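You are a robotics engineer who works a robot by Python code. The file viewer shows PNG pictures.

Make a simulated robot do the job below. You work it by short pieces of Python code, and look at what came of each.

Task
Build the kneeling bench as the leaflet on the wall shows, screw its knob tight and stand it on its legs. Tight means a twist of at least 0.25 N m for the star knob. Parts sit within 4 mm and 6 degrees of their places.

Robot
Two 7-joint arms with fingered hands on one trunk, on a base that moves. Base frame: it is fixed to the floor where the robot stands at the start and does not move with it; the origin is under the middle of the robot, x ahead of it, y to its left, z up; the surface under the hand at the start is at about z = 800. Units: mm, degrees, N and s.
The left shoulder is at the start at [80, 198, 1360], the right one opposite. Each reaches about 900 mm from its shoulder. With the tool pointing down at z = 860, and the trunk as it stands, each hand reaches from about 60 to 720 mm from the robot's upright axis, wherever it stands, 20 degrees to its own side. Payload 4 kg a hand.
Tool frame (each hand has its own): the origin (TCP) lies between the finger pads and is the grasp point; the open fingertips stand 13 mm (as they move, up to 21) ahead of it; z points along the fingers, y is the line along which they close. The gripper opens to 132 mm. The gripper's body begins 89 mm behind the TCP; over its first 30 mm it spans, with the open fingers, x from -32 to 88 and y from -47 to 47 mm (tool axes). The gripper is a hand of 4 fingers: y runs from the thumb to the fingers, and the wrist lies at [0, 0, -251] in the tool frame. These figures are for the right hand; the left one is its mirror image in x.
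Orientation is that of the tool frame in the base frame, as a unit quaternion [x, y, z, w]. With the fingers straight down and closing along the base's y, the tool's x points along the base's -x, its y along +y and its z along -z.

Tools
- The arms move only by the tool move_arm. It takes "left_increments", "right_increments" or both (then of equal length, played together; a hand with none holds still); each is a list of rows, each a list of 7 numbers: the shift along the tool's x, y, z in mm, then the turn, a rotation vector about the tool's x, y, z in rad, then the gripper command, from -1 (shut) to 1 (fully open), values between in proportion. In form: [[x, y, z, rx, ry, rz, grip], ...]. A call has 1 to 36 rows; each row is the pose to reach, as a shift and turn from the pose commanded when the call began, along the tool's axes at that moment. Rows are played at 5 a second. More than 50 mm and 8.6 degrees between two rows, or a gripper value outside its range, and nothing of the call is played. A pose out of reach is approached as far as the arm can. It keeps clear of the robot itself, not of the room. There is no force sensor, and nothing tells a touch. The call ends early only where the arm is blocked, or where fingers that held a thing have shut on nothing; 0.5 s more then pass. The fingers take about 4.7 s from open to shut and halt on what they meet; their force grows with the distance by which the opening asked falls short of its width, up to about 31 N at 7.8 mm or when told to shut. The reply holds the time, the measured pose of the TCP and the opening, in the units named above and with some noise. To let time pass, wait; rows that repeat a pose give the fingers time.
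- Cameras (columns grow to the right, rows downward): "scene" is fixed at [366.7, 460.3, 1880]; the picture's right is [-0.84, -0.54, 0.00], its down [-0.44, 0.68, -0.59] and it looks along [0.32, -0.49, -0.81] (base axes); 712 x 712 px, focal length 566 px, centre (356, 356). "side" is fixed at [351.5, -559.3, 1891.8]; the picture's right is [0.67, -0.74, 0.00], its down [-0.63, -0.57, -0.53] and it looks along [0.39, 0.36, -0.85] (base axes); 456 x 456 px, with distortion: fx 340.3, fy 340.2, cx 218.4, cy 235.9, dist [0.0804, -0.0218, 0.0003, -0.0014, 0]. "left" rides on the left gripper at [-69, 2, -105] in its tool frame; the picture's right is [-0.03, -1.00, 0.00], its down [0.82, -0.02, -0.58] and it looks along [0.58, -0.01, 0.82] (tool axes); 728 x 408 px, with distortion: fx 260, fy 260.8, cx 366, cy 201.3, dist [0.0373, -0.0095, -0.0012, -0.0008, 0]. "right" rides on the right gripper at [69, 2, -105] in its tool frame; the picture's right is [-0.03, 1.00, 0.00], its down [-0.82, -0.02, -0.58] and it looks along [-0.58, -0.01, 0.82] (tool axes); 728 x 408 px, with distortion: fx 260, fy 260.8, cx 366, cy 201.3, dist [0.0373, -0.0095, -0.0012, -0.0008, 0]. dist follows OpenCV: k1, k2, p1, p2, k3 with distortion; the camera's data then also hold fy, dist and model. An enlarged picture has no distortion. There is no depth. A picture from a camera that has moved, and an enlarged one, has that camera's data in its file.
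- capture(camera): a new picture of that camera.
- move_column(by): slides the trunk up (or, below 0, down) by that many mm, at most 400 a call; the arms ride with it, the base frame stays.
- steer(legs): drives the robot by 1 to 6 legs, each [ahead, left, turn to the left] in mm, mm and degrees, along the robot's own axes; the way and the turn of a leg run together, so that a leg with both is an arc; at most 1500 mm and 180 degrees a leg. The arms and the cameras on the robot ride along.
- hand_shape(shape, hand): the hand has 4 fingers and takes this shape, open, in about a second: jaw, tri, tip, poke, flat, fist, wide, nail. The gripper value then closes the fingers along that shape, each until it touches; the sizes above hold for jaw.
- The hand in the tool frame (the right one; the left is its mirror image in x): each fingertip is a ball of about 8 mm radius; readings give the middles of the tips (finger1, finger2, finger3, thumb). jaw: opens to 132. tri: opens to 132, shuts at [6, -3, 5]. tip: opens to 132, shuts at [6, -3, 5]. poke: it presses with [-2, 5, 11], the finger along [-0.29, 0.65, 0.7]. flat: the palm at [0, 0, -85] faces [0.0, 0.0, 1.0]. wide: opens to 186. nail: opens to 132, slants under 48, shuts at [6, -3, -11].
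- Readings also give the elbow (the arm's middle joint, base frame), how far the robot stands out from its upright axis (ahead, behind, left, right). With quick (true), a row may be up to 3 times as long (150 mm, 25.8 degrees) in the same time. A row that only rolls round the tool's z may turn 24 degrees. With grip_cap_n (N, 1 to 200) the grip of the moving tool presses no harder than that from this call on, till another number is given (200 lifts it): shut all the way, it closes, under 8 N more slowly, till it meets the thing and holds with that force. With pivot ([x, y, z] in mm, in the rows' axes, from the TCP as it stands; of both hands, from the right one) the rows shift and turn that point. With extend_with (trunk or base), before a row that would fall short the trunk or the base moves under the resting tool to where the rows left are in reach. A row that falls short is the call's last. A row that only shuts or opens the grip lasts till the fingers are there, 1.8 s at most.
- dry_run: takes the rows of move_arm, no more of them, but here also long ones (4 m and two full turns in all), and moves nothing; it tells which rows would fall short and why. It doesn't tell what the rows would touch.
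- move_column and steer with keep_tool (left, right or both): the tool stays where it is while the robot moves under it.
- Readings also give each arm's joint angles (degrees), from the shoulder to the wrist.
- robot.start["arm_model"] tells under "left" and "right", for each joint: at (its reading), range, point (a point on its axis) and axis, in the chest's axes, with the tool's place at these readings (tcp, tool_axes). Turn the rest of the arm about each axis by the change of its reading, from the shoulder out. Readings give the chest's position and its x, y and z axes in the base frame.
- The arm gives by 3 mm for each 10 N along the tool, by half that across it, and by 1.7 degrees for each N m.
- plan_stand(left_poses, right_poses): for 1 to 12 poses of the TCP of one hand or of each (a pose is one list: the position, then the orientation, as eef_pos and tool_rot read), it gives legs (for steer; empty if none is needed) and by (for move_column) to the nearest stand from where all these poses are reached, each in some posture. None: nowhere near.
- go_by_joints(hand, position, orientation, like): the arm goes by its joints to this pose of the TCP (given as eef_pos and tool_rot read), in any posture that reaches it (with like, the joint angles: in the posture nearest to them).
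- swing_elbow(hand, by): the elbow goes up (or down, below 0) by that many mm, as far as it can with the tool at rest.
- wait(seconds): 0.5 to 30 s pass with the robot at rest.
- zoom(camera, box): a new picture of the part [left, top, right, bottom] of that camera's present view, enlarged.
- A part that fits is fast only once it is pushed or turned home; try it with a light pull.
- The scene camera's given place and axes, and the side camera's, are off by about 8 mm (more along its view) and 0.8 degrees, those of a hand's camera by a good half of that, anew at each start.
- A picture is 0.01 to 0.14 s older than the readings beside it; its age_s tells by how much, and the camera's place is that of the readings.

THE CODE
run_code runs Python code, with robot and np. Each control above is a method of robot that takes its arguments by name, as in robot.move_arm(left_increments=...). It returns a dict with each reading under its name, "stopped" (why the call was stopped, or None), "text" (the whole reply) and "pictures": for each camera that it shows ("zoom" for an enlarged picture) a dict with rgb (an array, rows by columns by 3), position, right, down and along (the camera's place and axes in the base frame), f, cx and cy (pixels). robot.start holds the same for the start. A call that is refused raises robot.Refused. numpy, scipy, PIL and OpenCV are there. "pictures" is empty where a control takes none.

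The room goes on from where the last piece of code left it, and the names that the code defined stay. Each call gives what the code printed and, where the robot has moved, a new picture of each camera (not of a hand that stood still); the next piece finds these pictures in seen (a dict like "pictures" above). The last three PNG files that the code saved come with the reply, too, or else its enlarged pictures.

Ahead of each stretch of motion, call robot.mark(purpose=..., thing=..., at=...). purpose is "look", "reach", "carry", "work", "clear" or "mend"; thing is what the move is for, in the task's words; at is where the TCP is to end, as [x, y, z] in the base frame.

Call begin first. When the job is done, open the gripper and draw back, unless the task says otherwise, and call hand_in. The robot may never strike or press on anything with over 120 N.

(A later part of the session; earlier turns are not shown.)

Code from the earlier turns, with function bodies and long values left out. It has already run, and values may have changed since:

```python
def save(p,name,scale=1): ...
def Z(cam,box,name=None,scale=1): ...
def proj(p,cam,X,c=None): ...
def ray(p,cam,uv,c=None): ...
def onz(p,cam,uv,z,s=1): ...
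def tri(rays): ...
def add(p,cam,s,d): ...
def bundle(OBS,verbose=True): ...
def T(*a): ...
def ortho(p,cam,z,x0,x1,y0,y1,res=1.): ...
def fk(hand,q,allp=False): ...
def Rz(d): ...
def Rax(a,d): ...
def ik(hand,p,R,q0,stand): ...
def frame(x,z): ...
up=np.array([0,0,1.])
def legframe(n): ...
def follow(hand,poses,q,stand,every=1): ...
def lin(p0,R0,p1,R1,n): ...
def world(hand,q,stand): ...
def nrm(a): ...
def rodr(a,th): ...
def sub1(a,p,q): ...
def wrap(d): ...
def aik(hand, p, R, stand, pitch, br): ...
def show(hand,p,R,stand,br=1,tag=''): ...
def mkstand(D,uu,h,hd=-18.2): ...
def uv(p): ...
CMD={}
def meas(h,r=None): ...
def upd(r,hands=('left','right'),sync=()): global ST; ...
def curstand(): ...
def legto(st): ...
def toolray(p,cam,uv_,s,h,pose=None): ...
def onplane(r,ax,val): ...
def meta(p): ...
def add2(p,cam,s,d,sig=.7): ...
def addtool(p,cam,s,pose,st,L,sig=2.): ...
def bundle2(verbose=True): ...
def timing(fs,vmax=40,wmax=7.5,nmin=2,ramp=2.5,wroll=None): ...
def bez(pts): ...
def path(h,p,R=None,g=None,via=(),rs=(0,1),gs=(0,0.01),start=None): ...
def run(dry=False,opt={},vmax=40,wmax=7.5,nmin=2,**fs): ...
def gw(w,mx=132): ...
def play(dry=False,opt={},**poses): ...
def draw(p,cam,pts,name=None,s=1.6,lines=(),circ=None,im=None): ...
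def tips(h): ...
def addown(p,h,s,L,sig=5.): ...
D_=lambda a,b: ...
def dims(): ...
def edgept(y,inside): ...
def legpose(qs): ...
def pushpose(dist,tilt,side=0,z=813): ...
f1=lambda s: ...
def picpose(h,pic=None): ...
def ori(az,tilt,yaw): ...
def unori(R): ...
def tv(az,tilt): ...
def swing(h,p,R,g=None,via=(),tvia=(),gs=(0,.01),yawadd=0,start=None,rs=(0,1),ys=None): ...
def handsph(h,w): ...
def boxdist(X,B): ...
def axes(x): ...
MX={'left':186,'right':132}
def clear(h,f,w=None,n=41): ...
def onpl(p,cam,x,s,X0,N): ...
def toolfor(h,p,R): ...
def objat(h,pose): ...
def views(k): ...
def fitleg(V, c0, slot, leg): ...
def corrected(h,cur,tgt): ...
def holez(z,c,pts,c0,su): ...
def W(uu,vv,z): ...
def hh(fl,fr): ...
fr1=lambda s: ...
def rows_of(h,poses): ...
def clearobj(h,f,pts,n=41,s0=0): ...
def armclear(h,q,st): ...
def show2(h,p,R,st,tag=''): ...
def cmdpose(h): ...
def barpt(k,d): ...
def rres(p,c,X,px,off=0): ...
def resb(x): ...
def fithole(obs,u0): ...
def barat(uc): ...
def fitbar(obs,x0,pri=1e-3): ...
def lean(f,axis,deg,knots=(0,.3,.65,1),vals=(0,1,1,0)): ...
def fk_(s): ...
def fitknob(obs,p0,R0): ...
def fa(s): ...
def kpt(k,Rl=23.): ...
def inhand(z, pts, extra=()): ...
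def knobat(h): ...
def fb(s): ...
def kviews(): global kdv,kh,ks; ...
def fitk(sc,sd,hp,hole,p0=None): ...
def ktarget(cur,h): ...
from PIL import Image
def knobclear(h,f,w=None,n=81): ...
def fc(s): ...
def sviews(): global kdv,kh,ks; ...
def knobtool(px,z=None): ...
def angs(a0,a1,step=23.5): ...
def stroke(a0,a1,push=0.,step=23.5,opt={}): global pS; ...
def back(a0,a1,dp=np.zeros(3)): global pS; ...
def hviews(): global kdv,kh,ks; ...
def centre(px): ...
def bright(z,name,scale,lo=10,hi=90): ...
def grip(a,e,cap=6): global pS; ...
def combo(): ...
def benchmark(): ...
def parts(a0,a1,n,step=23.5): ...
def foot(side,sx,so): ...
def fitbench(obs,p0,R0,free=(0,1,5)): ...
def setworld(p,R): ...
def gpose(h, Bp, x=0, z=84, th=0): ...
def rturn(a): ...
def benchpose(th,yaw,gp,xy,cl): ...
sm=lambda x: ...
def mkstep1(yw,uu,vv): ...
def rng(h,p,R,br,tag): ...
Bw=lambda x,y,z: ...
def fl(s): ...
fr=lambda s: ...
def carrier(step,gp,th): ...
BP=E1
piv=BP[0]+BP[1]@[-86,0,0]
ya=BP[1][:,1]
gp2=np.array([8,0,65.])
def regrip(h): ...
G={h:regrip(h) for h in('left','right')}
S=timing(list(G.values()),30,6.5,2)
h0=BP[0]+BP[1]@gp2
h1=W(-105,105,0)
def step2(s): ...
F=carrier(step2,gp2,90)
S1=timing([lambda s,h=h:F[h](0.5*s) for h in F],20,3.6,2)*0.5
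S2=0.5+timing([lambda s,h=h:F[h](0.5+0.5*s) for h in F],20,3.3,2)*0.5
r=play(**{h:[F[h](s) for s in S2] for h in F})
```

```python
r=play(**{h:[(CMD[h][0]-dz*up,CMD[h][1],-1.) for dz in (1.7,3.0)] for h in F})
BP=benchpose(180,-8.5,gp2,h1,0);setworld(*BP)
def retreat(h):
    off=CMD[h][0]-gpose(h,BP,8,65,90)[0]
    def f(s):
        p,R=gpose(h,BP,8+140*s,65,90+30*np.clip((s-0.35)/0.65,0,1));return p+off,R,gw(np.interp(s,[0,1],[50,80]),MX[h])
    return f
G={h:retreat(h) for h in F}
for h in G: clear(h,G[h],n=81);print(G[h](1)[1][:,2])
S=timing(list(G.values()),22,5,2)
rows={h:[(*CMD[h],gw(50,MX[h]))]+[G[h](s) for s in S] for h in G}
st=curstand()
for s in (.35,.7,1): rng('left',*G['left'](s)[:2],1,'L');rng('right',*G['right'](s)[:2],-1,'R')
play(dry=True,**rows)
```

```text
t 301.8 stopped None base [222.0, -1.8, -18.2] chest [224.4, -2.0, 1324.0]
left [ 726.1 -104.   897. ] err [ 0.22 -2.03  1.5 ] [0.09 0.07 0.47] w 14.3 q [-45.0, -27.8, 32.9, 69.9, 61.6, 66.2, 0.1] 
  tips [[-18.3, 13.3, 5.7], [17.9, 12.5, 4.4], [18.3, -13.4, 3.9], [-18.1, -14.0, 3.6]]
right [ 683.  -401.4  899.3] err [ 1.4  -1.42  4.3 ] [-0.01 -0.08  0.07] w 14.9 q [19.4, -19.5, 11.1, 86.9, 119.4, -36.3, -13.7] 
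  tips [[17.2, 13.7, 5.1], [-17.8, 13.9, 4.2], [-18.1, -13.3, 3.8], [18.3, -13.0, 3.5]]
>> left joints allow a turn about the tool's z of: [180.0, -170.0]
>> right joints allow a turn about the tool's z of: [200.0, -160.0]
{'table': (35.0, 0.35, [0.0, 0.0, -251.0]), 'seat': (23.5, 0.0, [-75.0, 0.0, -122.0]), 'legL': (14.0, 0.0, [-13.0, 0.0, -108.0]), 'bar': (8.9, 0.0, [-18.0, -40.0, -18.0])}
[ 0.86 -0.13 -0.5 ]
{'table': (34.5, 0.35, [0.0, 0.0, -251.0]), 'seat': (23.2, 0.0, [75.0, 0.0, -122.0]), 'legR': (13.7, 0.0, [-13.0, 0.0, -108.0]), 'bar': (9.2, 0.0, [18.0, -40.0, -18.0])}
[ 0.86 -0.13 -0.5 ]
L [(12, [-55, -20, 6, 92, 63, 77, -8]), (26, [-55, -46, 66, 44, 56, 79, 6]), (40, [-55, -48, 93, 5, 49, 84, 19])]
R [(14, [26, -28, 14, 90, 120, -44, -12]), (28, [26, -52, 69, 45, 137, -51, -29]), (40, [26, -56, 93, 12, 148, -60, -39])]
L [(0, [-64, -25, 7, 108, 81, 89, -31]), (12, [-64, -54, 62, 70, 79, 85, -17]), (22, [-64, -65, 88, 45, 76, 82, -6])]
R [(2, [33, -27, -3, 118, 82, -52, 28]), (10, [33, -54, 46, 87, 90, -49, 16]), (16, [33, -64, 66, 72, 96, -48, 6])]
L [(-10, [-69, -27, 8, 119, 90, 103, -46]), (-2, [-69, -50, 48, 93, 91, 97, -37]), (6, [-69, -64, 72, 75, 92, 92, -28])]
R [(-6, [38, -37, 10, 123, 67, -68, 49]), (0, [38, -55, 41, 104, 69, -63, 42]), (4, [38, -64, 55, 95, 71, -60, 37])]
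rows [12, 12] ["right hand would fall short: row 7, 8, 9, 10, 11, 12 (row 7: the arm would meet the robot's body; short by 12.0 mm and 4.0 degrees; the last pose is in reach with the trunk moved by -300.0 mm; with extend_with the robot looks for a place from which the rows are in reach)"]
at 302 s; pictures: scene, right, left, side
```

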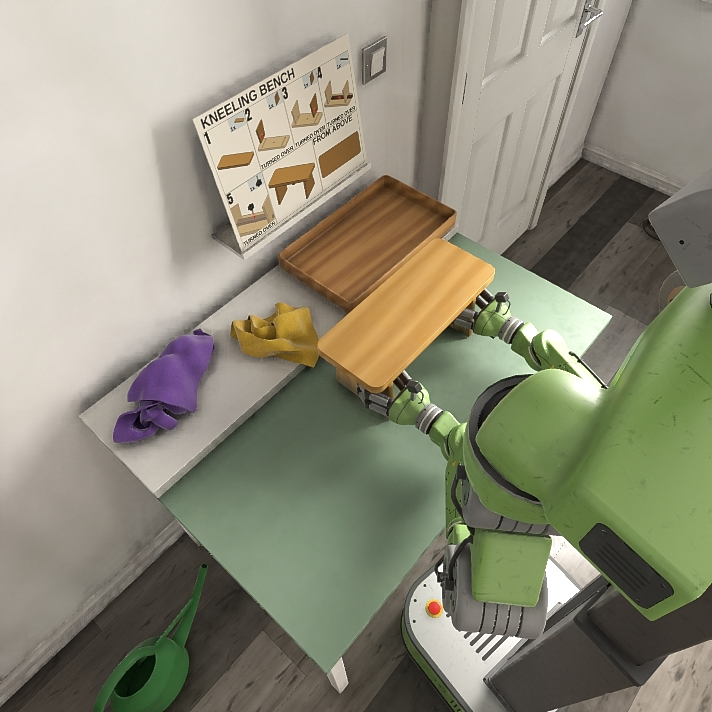

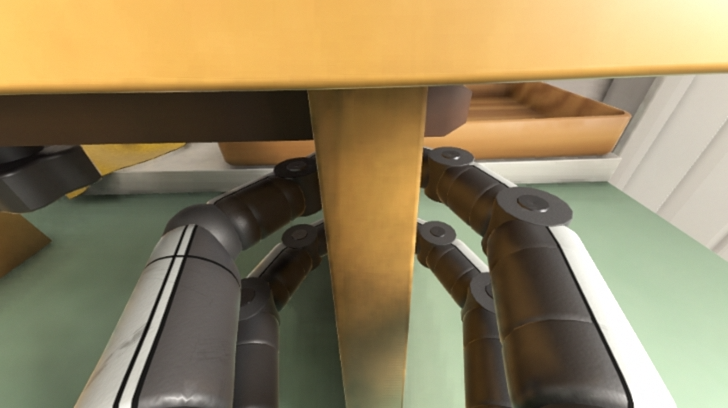

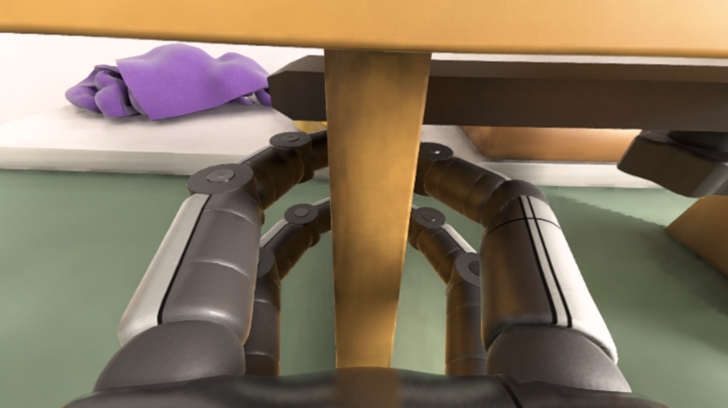

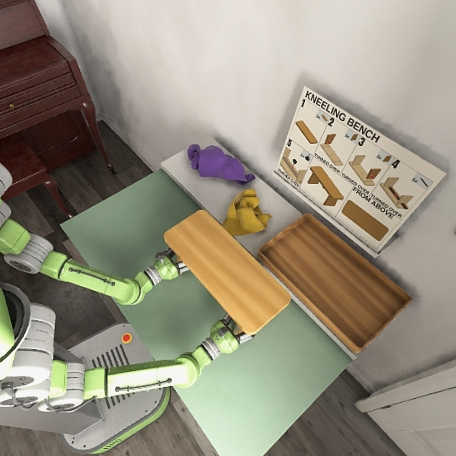

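```python
dback=-185*(Rz(-8.5)@[1,0,0])
robot.mark(purpose='clear',thing='kneeling bench',at=[float(x) for x in CMD['right'][0]+dback])
r=play(**{h:[(*CMD[h],gw(76,MX[h]))] for h in F})
assert all(r[h+'_gripper_width']>55 for h in F)
lg=Rz(18.2)@dback
r=robot.steer(legs=[[float(lg[0]),float(lg[1]),0]]);upd(r,sync=('left','right'))
b=Z('scene',[300,225,530,455],'s1.png',1.4);hl=robot.capture(camera='left')['pictures']['left'];save(hl,'s2.png',1.6);hr=robot.capture(camera='right')['pictures']['right'];save(hr,'s3.png',1.6)
```

```text
t 304.1 stopped None base [222.0, -1.8, -18.2] chest [222.5, -1.5, 1325.3]
left [ 726.3 -103.8  895.8] err [ 0.42 -1.83  0.3 ] [0.   0.   0.22] w 76.2 q [-44.7, -27.6, 32.7, 69.6, 61.6, 65.8, 0.5] 
  tips [[-18.1, 46.0, 5.2], [18.2, 45.8, 4.8], [18.8, -46.4, 6.7], [-17.7, -46.0, 6.2]]
right [ 682.9 -400.1  896.8] err [ 1.3  -0.12  1.8 ] [ 0.17  0.07 -0.09] w 74.8 q [19.1, -19.4, 11.0, 86.7, 119.4, -35.7, -14.1] 
  tips [[17.7, 44.9, 5.6], [-18.2, 45.4, 4.7], [-18.8, -45.7, 5.0], [18.0, -45.2, 4.0]]
>> left joints allow a turn about the tool's z of: [180.0, -170.0]
>> right joints allow a turn about the tool's z of: [200.0, -160.0]
t 306.1 stopped None base [42.8, 27.8, -17.8] chest [39.8, 24.2, 1324.1]
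left [544.7 -76.9 896. ] err [0. 0. 0.] [0. 0. 0.] w 76.2 q [-44.8, -27.6, 32.7, 69.6, 61.5, 65.9, 0.5] 
  tips [[-18.1, 46.0, 5.2], [18.2, 45.8, 4.8], [18.8, -46.4, 6.7], [-17.7, -46.0, 6.2]]
right [ 499.6 -374.   898.1] err [0. 0. 0.] [0. 0. 0.] w 74.8 q [19.1, -19.5, 11.0, 86.8, 119.4, -35.7, -14.0] 
  tips [[17.7, 44.9, 5.6], [-18.1, 46.4, 4.3], [-18.8, -45.7, 5.0], [18.0, -45.2, 4.0]]
at 306 s; pictures: scene, right, left, side, s1.png, s2.png, s3.png
```

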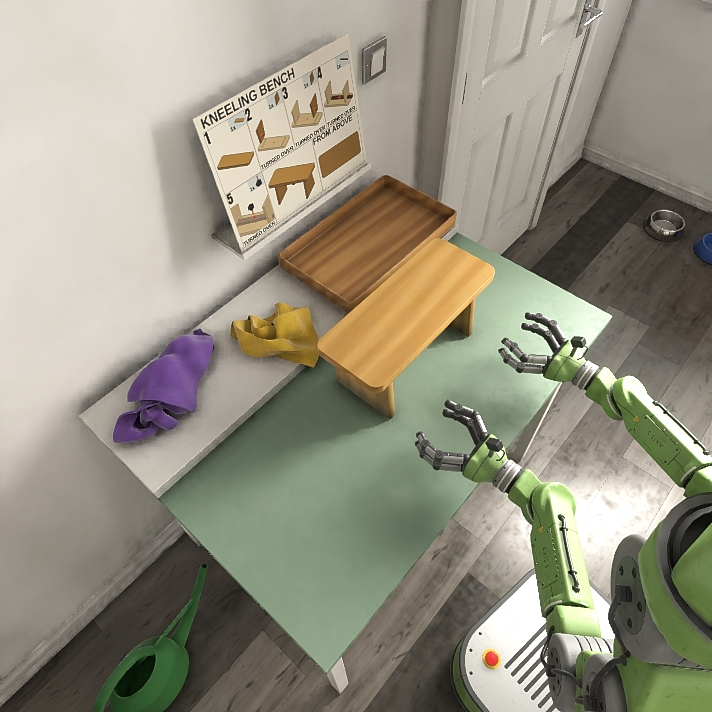

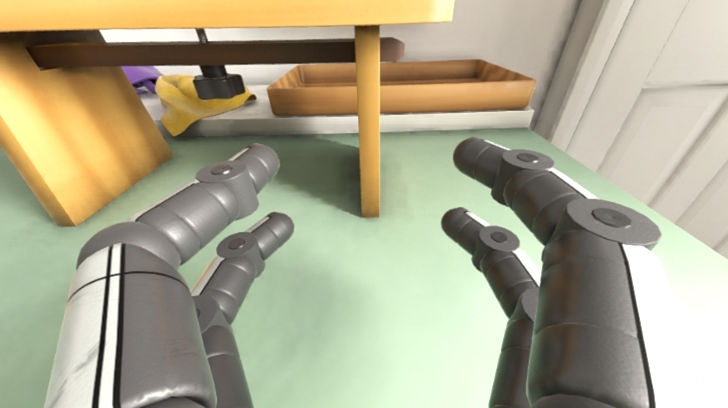

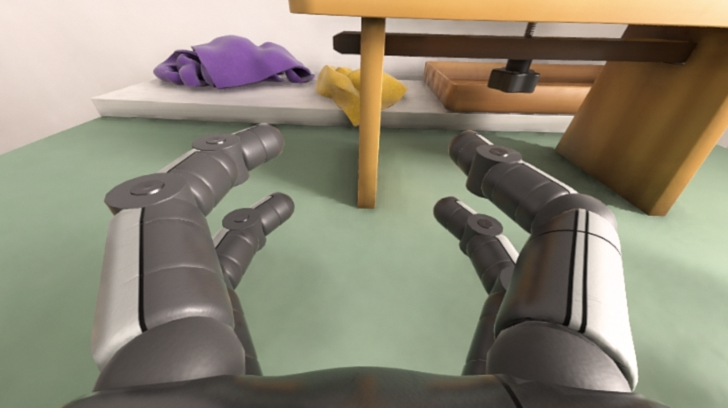

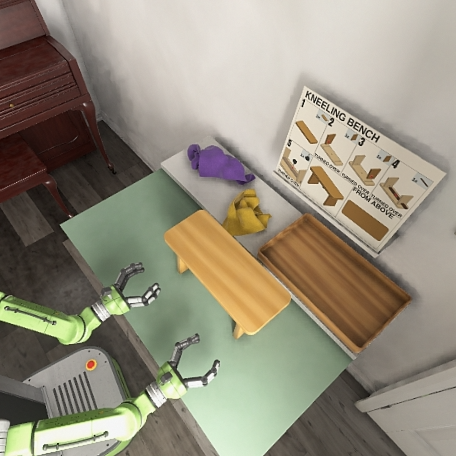

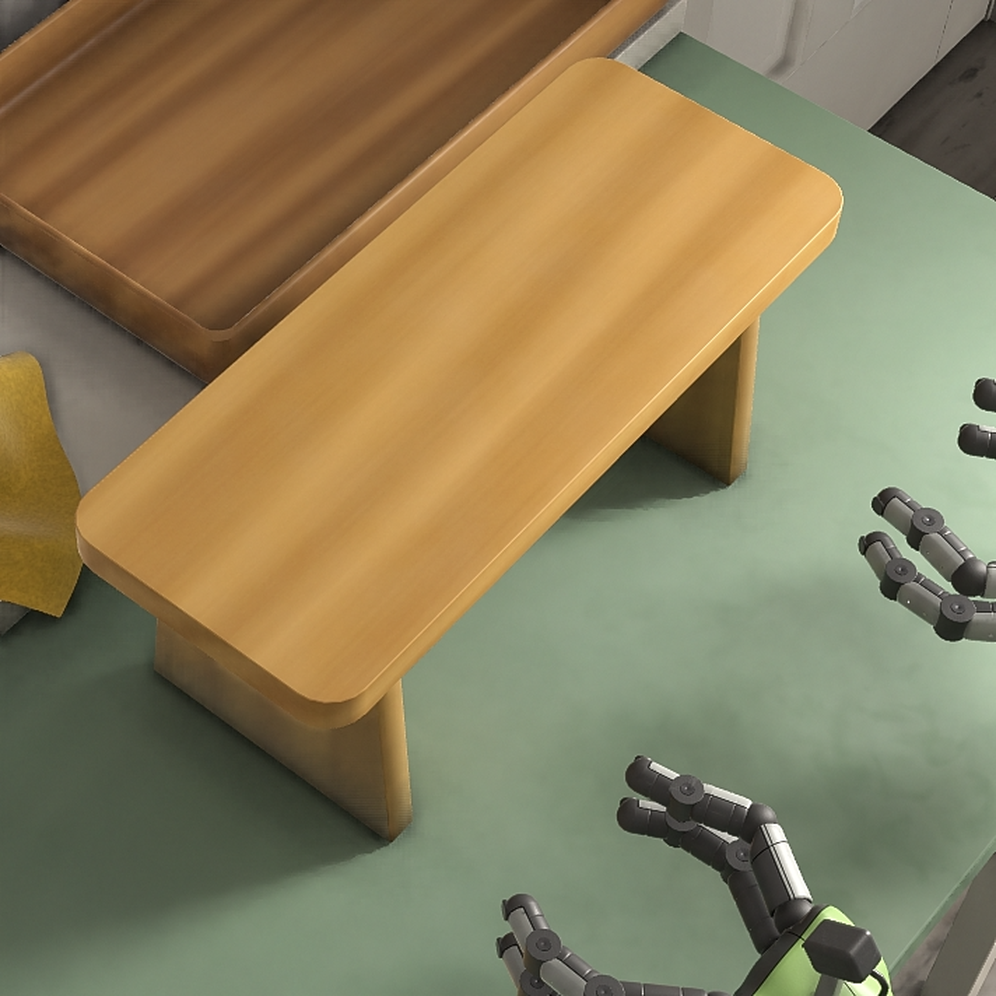

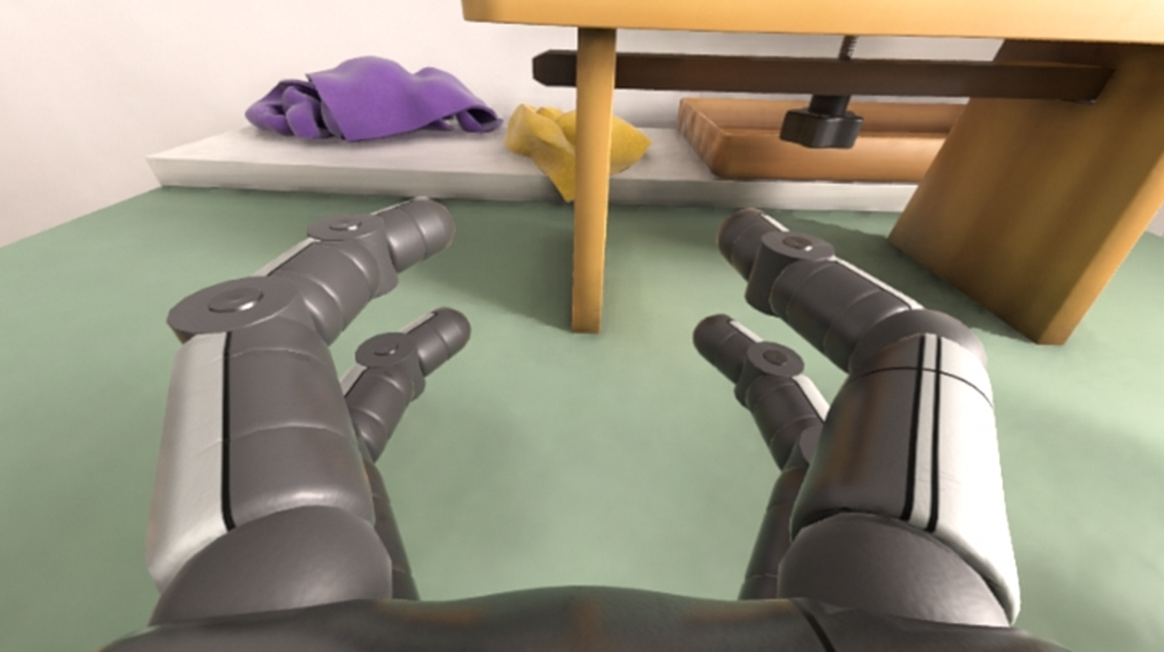

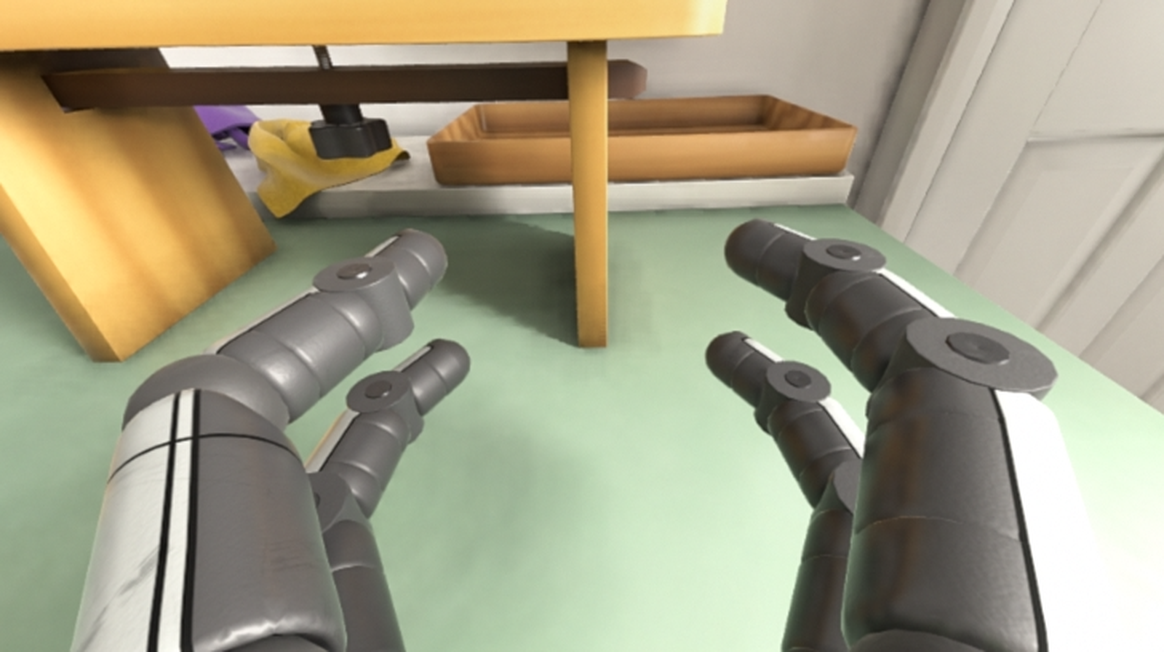

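```python
Z('right',[130,5,290,110],'s1.png',1.6)
Z('scene',[185,25,385,265],'s2.png',1.4)
now=robot.capture(camera='scene')['pictures']['scene']
Image.fromarray(np.concatenate([robot.start['pictures']['scene']['rgb'],now['rgb']],1).astype(np.uint8)).save('s3.png')
```

```text
at 306 s; pictures: s1.png, s2.png, s3.png
```

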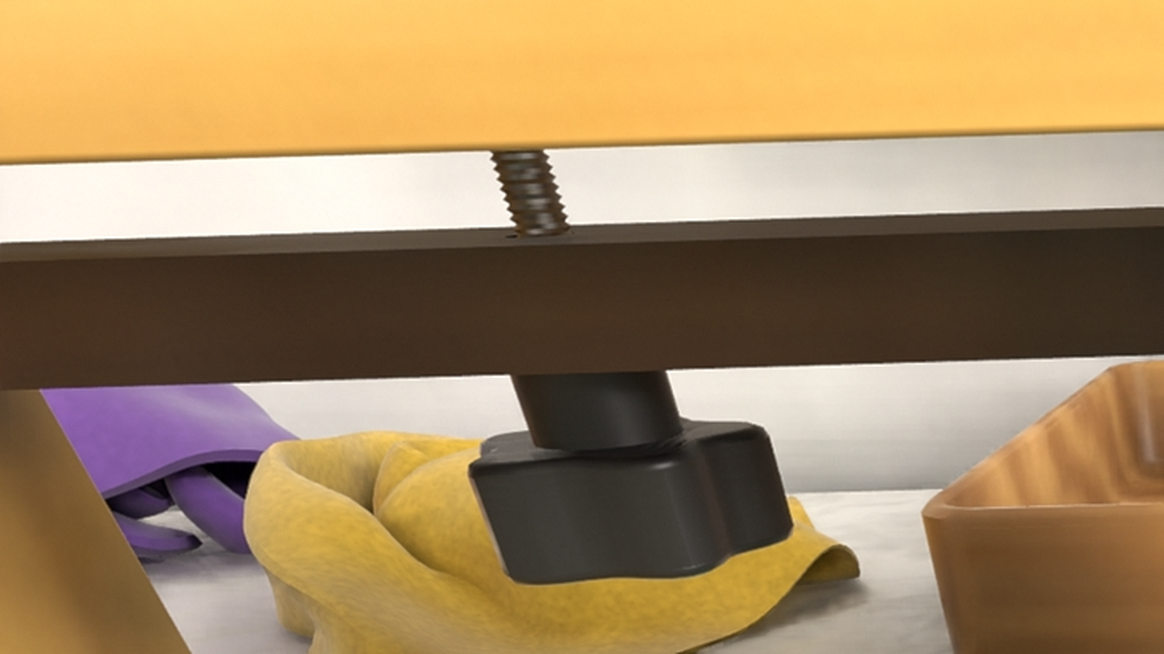

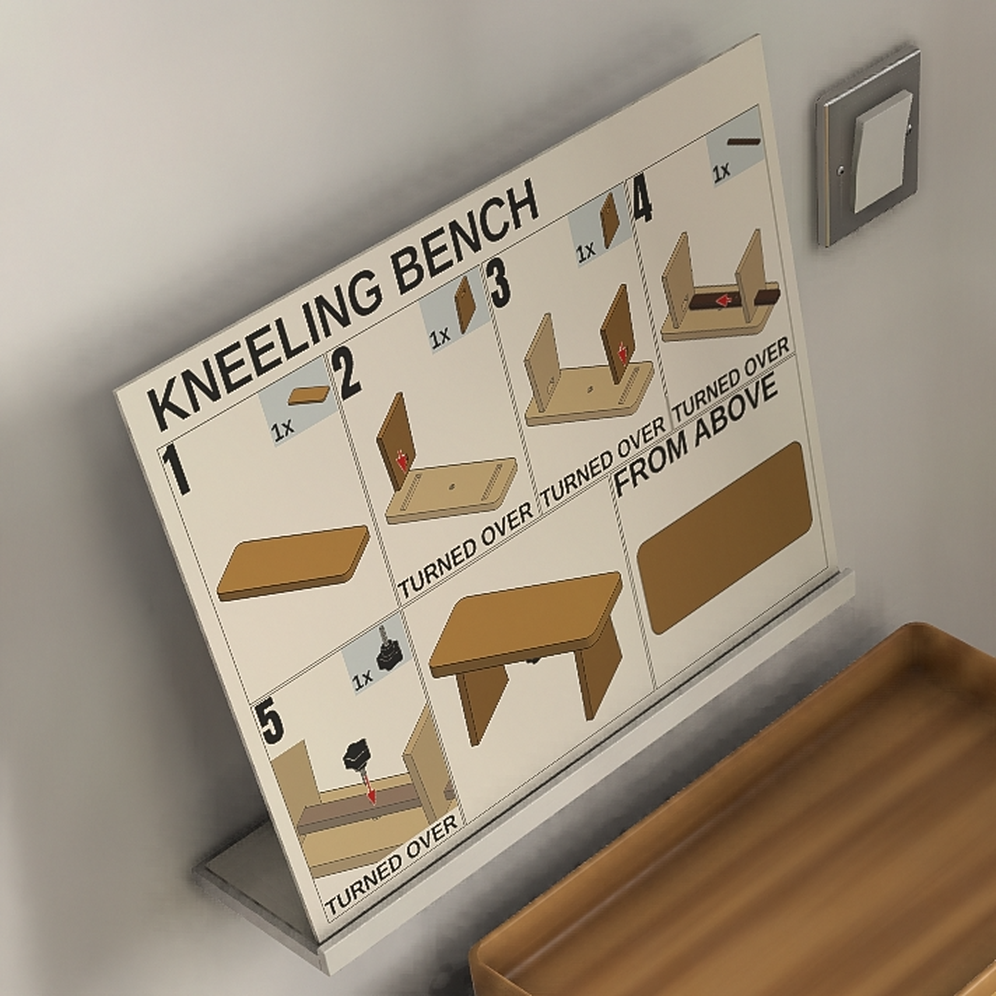

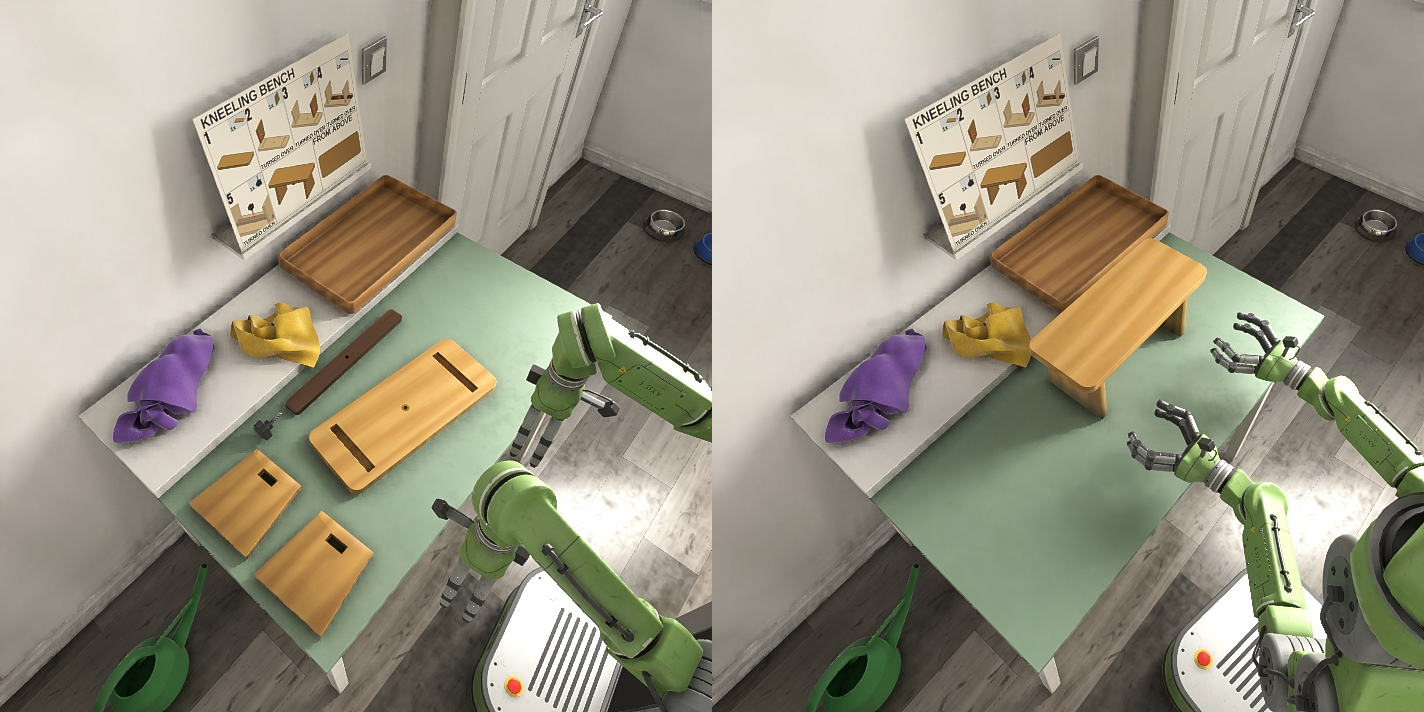

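Request:
hand_in()

```text
Handed in.
```

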